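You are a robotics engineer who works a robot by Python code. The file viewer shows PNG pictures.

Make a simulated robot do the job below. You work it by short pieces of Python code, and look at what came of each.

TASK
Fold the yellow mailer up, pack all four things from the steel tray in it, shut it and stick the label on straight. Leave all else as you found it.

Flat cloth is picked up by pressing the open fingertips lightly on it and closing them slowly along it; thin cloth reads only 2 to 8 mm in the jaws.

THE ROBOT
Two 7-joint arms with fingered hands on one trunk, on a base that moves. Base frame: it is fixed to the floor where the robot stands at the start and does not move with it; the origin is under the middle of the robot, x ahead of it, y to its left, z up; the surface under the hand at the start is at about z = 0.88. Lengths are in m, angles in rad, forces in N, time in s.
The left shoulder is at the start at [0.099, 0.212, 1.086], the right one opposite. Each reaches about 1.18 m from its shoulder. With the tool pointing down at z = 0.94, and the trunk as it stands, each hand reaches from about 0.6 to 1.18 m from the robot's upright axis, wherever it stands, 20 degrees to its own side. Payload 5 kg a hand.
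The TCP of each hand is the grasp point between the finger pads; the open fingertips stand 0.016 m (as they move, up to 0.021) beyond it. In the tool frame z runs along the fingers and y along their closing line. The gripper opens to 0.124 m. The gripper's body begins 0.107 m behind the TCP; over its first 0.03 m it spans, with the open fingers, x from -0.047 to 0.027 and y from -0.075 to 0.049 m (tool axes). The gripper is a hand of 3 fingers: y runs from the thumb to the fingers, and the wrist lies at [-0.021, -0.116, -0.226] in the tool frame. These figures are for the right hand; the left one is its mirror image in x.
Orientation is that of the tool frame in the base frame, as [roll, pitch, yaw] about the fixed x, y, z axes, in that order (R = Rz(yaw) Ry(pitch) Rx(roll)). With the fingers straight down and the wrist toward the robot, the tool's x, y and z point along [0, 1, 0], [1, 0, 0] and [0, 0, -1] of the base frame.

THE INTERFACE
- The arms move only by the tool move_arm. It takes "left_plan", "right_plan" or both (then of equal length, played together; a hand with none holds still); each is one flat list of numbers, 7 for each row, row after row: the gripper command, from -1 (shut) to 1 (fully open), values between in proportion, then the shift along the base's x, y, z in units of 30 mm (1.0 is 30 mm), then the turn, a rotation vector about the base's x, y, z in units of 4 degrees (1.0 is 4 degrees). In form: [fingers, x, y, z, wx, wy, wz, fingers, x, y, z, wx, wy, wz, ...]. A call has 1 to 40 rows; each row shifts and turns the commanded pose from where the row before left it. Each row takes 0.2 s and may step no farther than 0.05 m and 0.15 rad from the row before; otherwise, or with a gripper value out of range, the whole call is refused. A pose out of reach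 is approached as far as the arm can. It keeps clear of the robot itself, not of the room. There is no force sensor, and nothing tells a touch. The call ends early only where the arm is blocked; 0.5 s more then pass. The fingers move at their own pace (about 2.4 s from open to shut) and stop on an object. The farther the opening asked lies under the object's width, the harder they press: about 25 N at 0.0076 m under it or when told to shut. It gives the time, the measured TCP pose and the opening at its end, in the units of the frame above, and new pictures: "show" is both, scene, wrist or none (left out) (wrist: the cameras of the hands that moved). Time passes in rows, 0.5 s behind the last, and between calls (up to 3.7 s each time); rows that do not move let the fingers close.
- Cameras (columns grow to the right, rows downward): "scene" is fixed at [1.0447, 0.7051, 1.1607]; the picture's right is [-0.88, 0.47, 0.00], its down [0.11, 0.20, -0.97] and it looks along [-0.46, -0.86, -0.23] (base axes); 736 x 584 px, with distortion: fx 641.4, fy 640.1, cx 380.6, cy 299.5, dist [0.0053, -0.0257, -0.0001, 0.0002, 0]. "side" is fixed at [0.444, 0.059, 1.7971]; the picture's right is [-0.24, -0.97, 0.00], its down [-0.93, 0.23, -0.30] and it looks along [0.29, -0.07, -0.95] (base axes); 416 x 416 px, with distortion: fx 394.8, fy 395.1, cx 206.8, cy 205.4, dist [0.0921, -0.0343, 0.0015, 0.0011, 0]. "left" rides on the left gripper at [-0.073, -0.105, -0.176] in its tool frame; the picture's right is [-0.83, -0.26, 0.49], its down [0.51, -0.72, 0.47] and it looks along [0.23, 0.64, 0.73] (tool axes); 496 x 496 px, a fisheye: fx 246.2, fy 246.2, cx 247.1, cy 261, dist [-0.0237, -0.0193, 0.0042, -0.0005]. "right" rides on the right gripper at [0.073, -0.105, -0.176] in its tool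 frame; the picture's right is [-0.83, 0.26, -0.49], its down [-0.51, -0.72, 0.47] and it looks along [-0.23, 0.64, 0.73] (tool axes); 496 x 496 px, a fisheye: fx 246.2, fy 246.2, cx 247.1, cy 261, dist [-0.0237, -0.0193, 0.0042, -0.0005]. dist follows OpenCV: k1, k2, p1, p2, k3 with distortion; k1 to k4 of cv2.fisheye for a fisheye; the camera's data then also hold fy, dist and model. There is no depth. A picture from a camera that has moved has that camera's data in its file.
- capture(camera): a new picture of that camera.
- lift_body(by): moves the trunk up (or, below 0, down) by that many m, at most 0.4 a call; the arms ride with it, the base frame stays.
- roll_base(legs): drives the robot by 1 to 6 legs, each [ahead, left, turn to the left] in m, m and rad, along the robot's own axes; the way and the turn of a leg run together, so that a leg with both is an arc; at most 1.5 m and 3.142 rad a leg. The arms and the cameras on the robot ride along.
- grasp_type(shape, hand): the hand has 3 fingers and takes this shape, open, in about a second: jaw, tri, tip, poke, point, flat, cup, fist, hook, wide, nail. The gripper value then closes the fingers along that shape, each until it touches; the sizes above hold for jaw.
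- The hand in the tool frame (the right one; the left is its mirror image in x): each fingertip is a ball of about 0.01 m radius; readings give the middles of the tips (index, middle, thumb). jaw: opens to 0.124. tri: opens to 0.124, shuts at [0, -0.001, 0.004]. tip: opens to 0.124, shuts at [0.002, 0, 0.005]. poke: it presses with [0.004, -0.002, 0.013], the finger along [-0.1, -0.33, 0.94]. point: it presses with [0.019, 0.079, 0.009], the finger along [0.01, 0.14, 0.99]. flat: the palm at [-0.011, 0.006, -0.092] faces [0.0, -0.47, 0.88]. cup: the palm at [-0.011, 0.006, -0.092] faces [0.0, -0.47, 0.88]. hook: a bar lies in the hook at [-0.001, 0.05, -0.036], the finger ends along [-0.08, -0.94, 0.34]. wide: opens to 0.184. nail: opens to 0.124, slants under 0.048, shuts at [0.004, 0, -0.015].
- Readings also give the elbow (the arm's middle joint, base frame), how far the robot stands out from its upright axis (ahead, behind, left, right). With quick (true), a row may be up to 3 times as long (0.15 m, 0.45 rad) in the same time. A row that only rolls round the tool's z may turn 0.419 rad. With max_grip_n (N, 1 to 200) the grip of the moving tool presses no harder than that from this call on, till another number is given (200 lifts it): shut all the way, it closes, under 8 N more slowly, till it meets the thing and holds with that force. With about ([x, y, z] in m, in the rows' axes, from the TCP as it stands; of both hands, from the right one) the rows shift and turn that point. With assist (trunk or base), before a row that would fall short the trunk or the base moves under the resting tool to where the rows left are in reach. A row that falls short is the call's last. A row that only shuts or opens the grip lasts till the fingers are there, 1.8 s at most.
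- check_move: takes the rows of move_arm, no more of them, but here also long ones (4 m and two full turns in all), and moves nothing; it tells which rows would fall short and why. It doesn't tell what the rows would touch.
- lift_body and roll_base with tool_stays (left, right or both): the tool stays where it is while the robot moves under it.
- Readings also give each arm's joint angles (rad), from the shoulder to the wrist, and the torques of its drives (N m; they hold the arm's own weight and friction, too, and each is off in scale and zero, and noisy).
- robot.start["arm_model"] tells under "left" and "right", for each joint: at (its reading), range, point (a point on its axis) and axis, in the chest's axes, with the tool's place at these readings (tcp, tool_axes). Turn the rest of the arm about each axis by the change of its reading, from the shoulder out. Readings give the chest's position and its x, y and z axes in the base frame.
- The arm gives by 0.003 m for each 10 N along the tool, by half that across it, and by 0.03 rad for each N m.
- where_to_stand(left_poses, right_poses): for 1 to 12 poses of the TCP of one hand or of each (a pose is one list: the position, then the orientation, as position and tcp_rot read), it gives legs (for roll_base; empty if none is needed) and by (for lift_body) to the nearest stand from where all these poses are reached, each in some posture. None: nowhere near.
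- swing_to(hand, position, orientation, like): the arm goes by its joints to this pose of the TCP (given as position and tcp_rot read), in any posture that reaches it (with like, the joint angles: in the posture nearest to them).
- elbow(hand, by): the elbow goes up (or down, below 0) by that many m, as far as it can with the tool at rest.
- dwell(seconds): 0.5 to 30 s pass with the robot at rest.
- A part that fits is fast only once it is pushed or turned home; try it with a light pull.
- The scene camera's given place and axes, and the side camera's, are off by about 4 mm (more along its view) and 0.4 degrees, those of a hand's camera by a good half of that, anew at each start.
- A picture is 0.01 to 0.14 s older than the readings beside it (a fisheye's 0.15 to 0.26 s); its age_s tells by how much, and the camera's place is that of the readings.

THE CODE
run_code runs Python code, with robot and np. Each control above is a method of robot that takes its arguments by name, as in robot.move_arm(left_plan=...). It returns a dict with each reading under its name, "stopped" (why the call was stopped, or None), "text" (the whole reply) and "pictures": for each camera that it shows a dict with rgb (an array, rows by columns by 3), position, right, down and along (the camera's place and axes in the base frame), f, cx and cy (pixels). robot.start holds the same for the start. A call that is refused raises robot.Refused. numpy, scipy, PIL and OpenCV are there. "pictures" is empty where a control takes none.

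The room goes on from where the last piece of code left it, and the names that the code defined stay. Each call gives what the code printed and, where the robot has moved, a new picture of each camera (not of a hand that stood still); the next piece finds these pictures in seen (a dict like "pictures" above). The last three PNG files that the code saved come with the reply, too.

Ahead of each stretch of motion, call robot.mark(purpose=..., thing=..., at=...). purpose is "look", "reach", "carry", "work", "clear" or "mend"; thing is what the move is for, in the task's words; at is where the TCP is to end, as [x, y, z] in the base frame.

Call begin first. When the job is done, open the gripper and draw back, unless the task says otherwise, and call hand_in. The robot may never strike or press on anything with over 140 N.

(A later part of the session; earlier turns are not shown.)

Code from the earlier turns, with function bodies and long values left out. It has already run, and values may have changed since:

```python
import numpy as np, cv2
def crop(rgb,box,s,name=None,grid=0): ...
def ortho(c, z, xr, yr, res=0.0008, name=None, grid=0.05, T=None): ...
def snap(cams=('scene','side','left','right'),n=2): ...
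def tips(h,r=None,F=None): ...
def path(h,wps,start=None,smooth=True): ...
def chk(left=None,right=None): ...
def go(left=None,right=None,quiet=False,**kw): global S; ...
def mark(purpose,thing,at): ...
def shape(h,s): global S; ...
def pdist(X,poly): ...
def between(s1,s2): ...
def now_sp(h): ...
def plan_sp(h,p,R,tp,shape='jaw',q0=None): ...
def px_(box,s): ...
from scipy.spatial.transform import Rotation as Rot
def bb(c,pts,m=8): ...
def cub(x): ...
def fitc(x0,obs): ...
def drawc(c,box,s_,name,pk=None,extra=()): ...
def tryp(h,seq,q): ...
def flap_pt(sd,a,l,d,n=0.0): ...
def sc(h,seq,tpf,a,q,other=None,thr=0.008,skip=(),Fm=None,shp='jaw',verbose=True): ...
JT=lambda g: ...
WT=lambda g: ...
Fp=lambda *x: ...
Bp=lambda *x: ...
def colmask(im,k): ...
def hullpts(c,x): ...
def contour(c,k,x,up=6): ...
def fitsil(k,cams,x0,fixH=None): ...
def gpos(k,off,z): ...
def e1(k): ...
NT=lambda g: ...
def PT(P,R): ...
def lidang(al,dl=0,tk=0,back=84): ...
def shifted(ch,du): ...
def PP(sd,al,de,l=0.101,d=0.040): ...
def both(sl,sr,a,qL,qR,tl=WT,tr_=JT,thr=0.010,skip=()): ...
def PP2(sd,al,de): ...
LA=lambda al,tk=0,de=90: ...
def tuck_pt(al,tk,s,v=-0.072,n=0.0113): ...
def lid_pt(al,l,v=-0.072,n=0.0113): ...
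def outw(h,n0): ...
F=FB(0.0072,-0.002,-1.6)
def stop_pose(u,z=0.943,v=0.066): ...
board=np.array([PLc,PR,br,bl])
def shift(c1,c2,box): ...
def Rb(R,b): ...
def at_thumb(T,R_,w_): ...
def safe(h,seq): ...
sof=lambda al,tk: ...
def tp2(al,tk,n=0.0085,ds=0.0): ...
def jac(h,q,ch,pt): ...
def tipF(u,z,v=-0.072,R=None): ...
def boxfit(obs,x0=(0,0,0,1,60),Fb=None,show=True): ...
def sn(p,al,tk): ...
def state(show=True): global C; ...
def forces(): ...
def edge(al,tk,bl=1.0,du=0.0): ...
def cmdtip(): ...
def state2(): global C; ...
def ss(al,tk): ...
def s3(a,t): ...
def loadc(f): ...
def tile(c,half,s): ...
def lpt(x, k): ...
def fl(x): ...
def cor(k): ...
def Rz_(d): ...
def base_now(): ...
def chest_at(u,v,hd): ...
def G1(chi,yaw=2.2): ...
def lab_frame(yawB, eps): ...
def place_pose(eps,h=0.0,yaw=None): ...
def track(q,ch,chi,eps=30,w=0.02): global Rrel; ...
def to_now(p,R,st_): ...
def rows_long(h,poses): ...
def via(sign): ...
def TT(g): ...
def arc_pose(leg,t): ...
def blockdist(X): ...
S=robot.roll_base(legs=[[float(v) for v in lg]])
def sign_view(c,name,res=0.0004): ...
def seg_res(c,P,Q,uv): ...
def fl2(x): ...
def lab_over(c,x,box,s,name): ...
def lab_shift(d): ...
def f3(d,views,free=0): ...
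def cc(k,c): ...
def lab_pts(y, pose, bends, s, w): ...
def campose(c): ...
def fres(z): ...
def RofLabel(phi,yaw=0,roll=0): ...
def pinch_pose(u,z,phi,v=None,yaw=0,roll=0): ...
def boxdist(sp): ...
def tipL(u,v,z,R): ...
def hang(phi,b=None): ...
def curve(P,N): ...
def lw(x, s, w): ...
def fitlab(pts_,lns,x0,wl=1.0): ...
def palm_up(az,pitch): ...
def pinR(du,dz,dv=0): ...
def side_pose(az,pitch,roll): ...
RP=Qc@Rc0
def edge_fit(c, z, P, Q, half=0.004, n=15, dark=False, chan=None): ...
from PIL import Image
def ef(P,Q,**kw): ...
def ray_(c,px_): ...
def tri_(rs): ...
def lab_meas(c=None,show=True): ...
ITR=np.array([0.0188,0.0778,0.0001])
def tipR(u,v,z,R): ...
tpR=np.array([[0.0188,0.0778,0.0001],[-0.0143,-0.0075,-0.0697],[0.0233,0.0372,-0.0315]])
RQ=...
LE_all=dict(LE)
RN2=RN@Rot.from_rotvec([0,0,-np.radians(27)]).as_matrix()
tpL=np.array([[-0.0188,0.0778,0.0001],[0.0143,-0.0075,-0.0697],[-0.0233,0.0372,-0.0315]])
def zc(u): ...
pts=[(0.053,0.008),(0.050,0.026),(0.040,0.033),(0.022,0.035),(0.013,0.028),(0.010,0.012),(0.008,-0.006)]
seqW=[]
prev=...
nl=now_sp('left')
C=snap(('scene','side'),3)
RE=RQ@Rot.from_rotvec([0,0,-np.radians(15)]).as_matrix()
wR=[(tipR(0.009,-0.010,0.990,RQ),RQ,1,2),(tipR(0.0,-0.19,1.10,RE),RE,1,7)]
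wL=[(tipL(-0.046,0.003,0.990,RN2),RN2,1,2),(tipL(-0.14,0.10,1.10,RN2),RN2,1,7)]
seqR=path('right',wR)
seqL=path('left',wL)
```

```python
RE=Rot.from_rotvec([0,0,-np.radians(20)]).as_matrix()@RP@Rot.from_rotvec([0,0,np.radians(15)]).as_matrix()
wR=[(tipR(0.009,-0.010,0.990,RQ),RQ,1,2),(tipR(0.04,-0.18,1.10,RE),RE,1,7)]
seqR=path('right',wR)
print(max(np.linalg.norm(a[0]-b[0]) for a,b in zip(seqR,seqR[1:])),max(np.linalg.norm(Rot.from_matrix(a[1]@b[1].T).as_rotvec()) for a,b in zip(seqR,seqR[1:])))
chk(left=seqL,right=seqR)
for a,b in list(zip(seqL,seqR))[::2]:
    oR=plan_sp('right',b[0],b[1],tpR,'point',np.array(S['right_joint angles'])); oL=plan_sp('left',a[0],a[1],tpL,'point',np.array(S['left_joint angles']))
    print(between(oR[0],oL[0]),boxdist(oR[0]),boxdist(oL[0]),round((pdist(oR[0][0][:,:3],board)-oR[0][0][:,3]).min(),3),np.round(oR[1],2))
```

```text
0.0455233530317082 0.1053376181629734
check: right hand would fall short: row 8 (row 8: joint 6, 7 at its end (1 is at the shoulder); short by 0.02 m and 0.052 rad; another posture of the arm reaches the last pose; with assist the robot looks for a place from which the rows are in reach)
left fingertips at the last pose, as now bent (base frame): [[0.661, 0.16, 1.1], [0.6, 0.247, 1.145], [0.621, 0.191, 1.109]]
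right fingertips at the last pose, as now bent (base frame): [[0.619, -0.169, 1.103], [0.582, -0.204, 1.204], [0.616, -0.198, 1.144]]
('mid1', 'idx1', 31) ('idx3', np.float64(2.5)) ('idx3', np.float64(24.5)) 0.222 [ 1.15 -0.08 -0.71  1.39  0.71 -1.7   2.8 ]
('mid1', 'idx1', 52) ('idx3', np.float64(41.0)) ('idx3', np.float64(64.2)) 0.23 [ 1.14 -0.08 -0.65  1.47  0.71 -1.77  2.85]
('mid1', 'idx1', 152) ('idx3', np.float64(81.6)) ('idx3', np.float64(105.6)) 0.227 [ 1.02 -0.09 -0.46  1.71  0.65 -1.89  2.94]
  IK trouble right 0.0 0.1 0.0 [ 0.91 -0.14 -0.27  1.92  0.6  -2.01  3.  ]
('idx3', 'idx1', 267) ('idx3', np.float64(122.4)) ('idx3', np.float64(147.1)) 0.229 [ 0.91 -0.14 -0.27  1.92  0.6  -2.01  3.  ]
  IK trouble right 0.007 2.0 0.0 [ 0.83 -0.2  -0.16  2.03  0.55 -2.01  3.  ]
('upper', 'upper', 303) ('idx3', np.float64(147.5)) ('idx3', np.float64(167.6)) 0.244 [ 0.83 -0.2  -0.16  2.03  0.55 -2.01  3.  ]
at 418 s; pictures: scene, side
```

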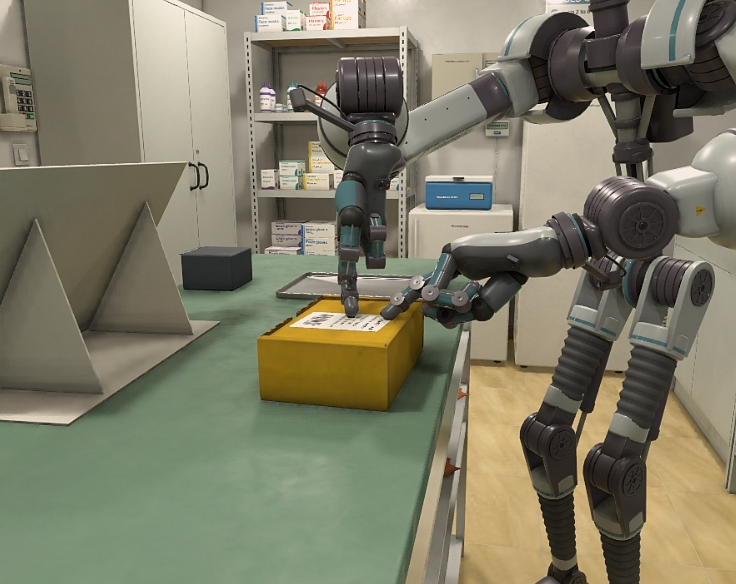

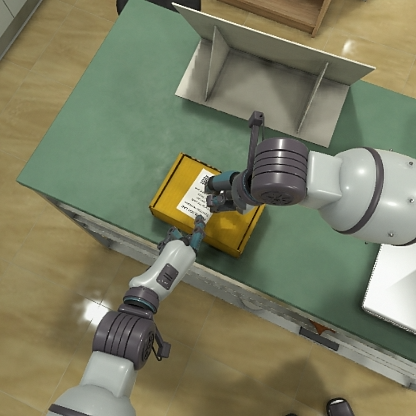

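```python
for yaw,roll in ((-20,-20),(-20,-35),(-35,-25),(0,-30)):
    RE=Rot.from_rotvec([0,0,np.radians(yaw)]).as_matrix()@RP@Rot.from_rotvec([0,0,np.radians(roll)]).as_matrix()
    p_=tipR(0.04,-0.18,1.10,RE)
    o=plan_sp('right',p_,RE,tpR,'point',np.array(S['right_joint angles']))
    print(yaw,roll,np.round(o[1],2),round((pdist(o[0][0][:,:3],board)-o[0][0][:,3]).min(),3),boxdist(o[0]),np.degrees(np.linalg.norm(Rot.from_matrix(RE@RQ.T).as_rotvec())).round(0))
```

```text
-20 -20 [ 0.79 -0.02 -0.49  2.2   0.27 -1.87  2.77] 0.278 ('idx3', np.float64(147.5)) 29.0
-20 -35 [ 0.79  0.1  -0.66  2.25  0.15 -1.75  2.72] 0.277 ('idx3', np.float64(147.5)) 38.0
-35 -25 [ 0.73 -0.17 -0.57  2.17 -0.15 -1.88  2.78] 0.278 ('idx3', np.float64(147.5)) 39.0
0 -30 [ 0.94  0.39 -0.67  2.22  0.72 -1.52  2.7 ] 0.263 ('idx3', np.float64(147.5)) 35.0
at 418 s; pictures: none, as the robot has not moved
```

```python
RE=RP@Rot.from_rotvec([0,0,np.radians(-30)]).as_matrix()
wR=[(tipR(0.009,-0.010,0.990,RQ),RQ,1,2),(tipR(0.05,-0.17,1.09,RE),RE,1,7)]
seqR=path('right',wR)
st=max(np.linalg.norm(a[0]-b[0]) for a,b in zip(seqR,seqR[1:])); ro=max(np.linalg.norm(Rot.from_matrix(a[1]@b[1].T).as_rotvec()) for a,b in zip(seqR,seqR[1:]))
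print(st,ro)
k=chk(left=seqL,right=seqR)
ok='every row is in reach' in k['text'] and st<0.05 and ro<0.15
for a,b in list(zip(seqL,seqR)):
    oR=plan_sp('right',b[0],b[1],tpR,'point',np.array(S['right_joint angles'])); oL=plan_sp('left',a[0],a[1],tpL,'point',np.array(S['left_joint angles']))
    bt=between(oR[0],oL[0]); bd=boxdist(oR[0]); sg=(pdist(oR[0][0][:,:3],board)-oR[0][0][:,3]).min()
    print(bt,bd,round(sg,3)); ok=ok and bt[2]>15 and bd[1]>0 and sg>0.08
if ok:
    mark('clear','mailer',seqR[-1][0])
    r=go(left=seqL,right=seqR)
    if r['stopped'] is None:
        shape('right','jaw'); shape('left','jaw')
    C=snap(n=4)
    LE=dict(LE_all); m1=lab_meas(C['side'])
    crop(C['scene']['rgb'],(240,270,440,420),5,'a.png',10)
    ortho(C['side'],0.957,(-0.1,0.11),(-0.14,0.14),0.00025,'b.png',0.05,T=F);
    print(S['text'])
```

```text
0.044539494372017416 0.10826247588058512
check: every row is in reach
left fingertips at the last pose, as now bent (base frame): [[0.661, 0.16, 1.1], [0.6, 0.247, 1.145], [0.621, 0.191, 1.109]]
right fingertips at the last pose, as now bent (base frame): [[0.631, -0.167, 1.092], [0.548, -0.203, 1.161], [0.61, -0.188, 1.133]]
('mid1', 'idx1', 31) ('idx3', np.float64(3.0)) 0.222
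('mid1', 'idx1', 35) ('idx3', np.float64(23.5)) 0.229
('mid1', 'idx1', 52) ('idx3', np.float64(39.2)) 0.24
('mid2', 'idx1', 94) ('idx3', np.float64(56.5)) 0.248
('mid2', 'idx1', 152) ('idx3', np.float64(74.4)) 0.262
('idx3', 'idx2', 214) ('idx3', np.float64(91.7)) 0.262
('idx3', 'idx1', 267) ('idx3', np.float64(109.8)) 0.258
('idx3', 'idx1', 305) ('idx3', np.float64(126.9)) 0.257
('upper', 'upper', 313) ('idx3', np.float64(134.4)) 0.253
t 420.5
left tcp [-0.1944  0.149   1.0874] err mm [-0.9  0.1 -0.2] rot [ 0.   0.  -0.1] w 0.0 point
   tips [[-0.1308, 0.1012, 1.0995], [-0.2323, 0.1313, 1.1455], [-0.1819, 0.1007, 1.1082]] tool [[-0.0194, 0.0781, 0.0001], [0.0143, -0.0075, -0.0697], [-0.0233, 0.0372, -0.0315]]
   q [0.923, 1.442, -0.794, 1.785, 2.145, -0.419, -1.496] tq [21.38, 31.22, 19.55, 3.96, 0.73, 1.6, 0.15]
right tcp [-0.0039 -0.1832  1.1465] err mm [-0.8  0.9 -0.1] rot [-0.2 -0.3  0.2] w 0.0002 point
   tips [[0.0523, -0.1729, 1.0896], [0.0068, -0.2511, 1.1616], [0.0456, -0.2018, 1.1335]] tool [[0.0186, 0.0784, -0.0003], [-0.0138, -0.0092, -0.0684], [0.0228, 0.0369, -0.0329]]
   q [0.99, 0.443, -0.742, 2.185, 0.738, -1.443, 2.733] tq [36.45, 3.37, 15.27, 9.45, -0.85, 0.69, -0.34]
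lab left (-6.31, array([0.0146, 0.0518]))
lab right (-6.17, array([ 0.0071, -0.0241]))
lab front (-5.62, array([0.0663, 0.007 ]))
slot L (-1.58, array([0.0085, 0.1025]))
slot R (-1.19, array([ 0.004 , -0.1064]))
front (-1.2, array([ 0.079 , -0.0025]))
time_s: 422.4
left_position: [0.6403, 0.2364, 1.087]
left_tcp_rot: [2.754, -0.639, 0.683]
left_grip_width: 0.1127
left_shape: jaw
left_fingertips: [[-0.0094, 0.0708, 0.0043], [0.015, 0.0607, 0.0047], [-0.0025, -0.0627, 0.0053]]
left_joint angles: [0.923, 1.442, -0.794, 1.785, 2.145, -0.419, -1.497]
left_joint torques: [21.98, 31.74, 19.82, 3.43, 0.51, 1.68, 0.25]
left_elbow: [0.025, 0.4123, 1.2874]
right_position: [0.582, -0.1421, 1.1468]
right_tcp_rot: [-1.809, -0.517, -0.157]
right_grip_width: 0.1222
right_shape: jaw
right_fingertips: [[0.0086, 0.0729, 0.0034], [-0.0153, 0.0715, 0.005], [0.0, -0.073, 0.0016]]
right_joint angles: [0.99, 0.443, -0.74, 2.185, 0.738, -1.443, 2.733]
right_joint torques: [36.89, 4.11, 14.87, 8.71, -0.66, 0.63, -0.33]
right_elbow: [0.3215, -0.6531, 1.0227]
trunk travel left (down, up): [-0.524, 0.04]
robot x, y, heading: [-0.0448, -0.2787, 0.058]
stands out: [0.768, 0.26, 0.761, 0.485]
chest position: [-0.0308, -0.2755, 1.3454]
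chest axes: [[0.9621, 0.0523, -0.2678], [-0.0543, 0.9985, 0.0], [0.2674, 0.0145, 0.9635]]
at 424 s; pictures: scene, right, left, side, a.png, b.png
```

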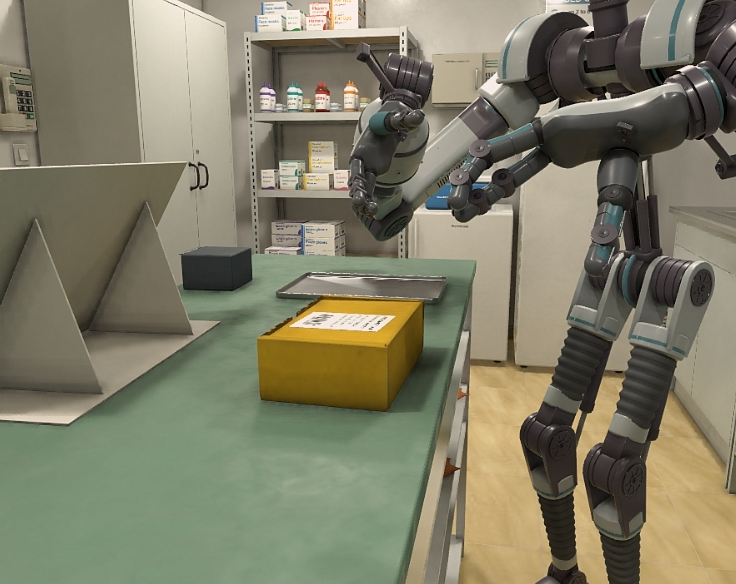

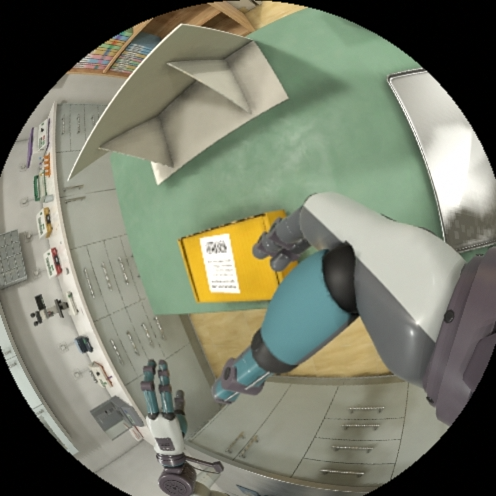

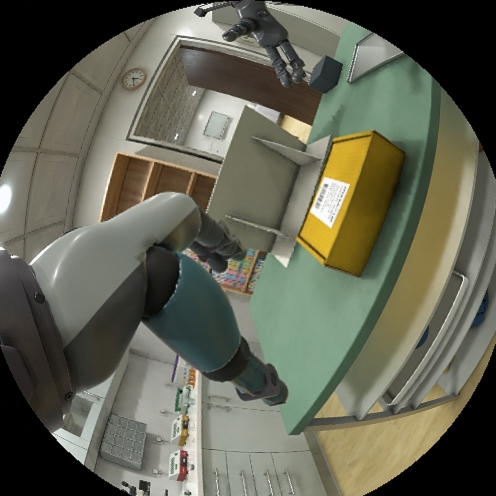

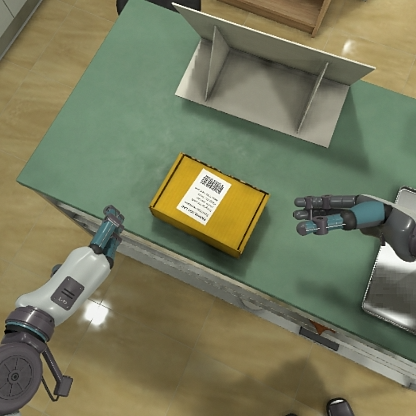

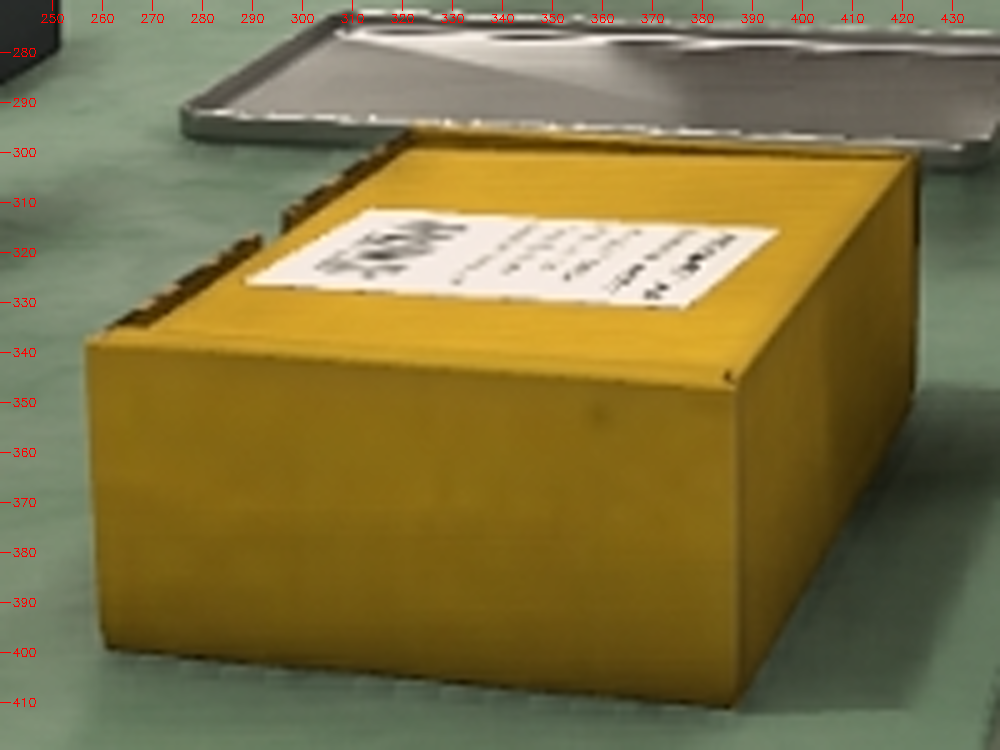

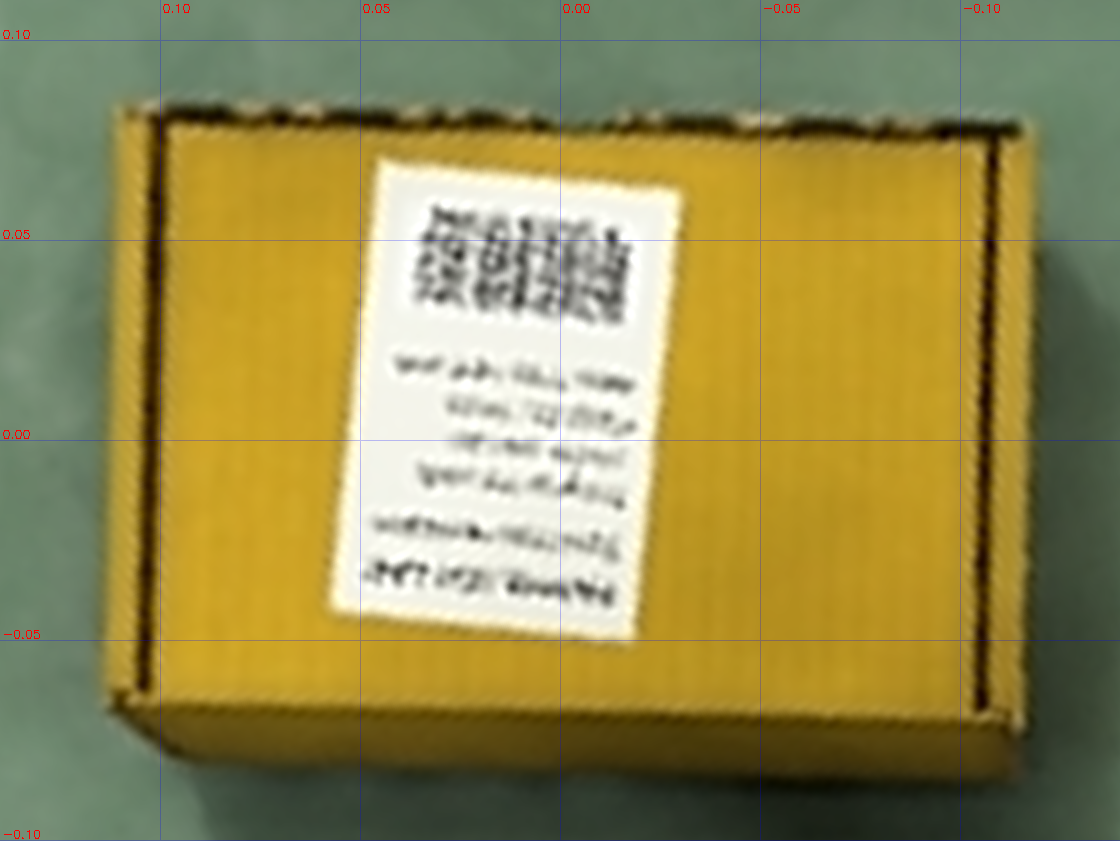

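```python
s0=robot.start['pictures']
a=np.hstack([s0['scene']['rgb'],C['scene']['rgb'].astype(np.uint8)])
Image.fromarray(a.astype(np.uint8)).save('a.png')
b=np.hstack([s0['side']['rgb'],C['side']['rgb'].astype(np.uint8)])
Image.fromarray(b.astype(np.uint8)).resize((1664,832),Image.LANCZOS).save('b.png')
```

```text
at 424 s; pictures: a.png, b.png
```

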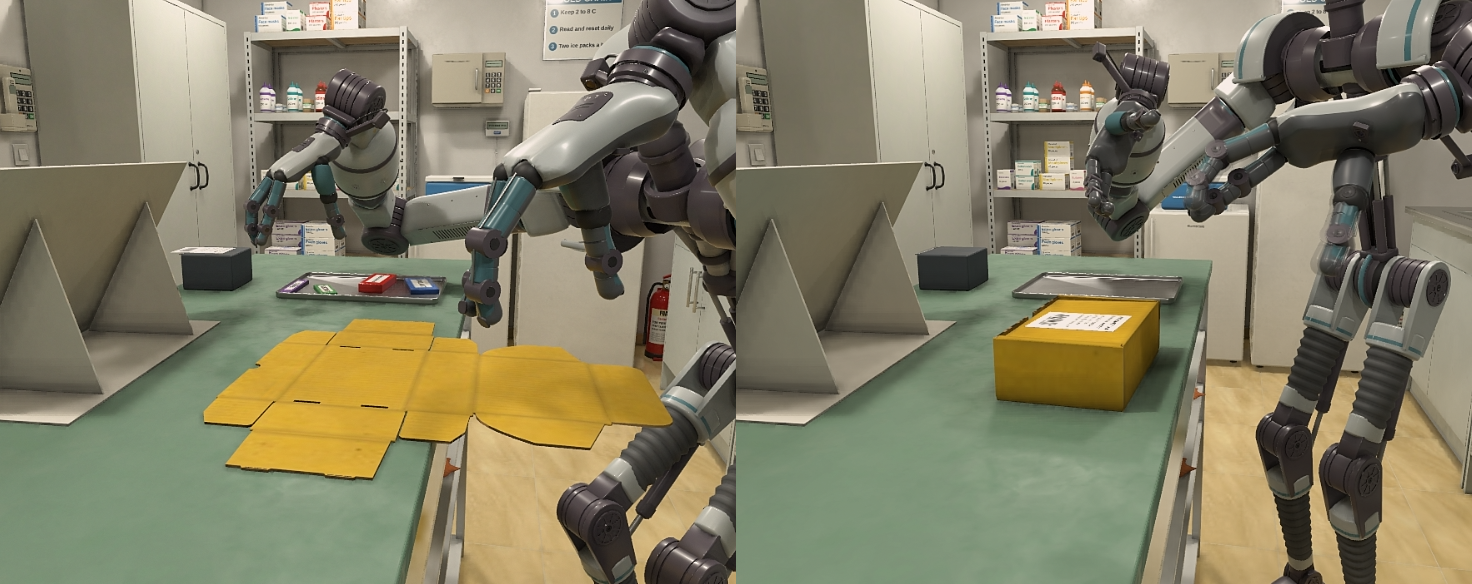

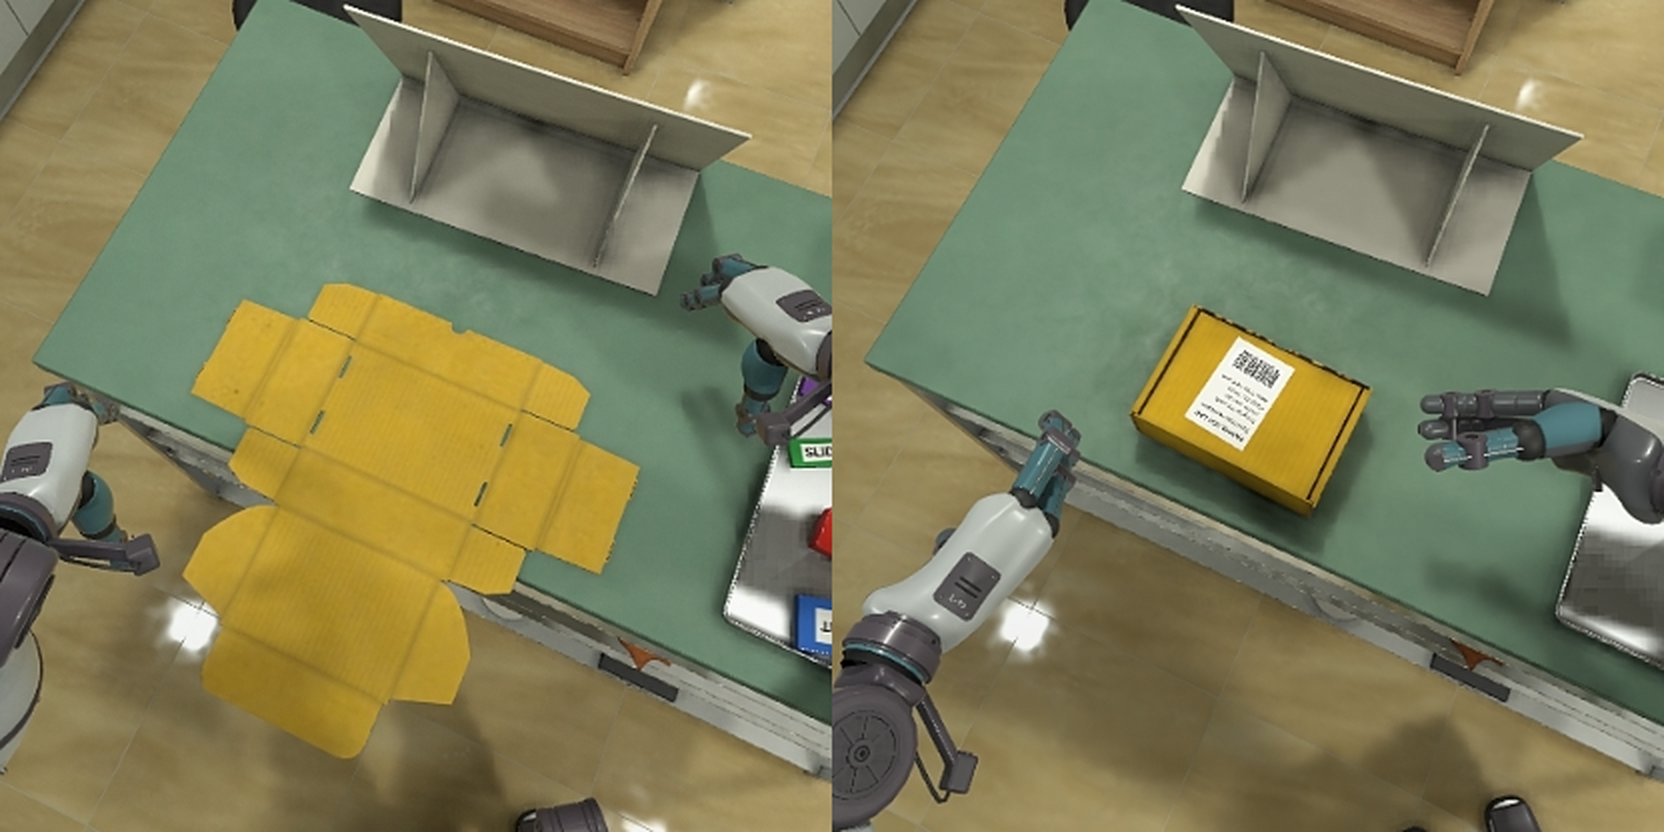

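Request:
hand_in()

```text
Handed in.
```

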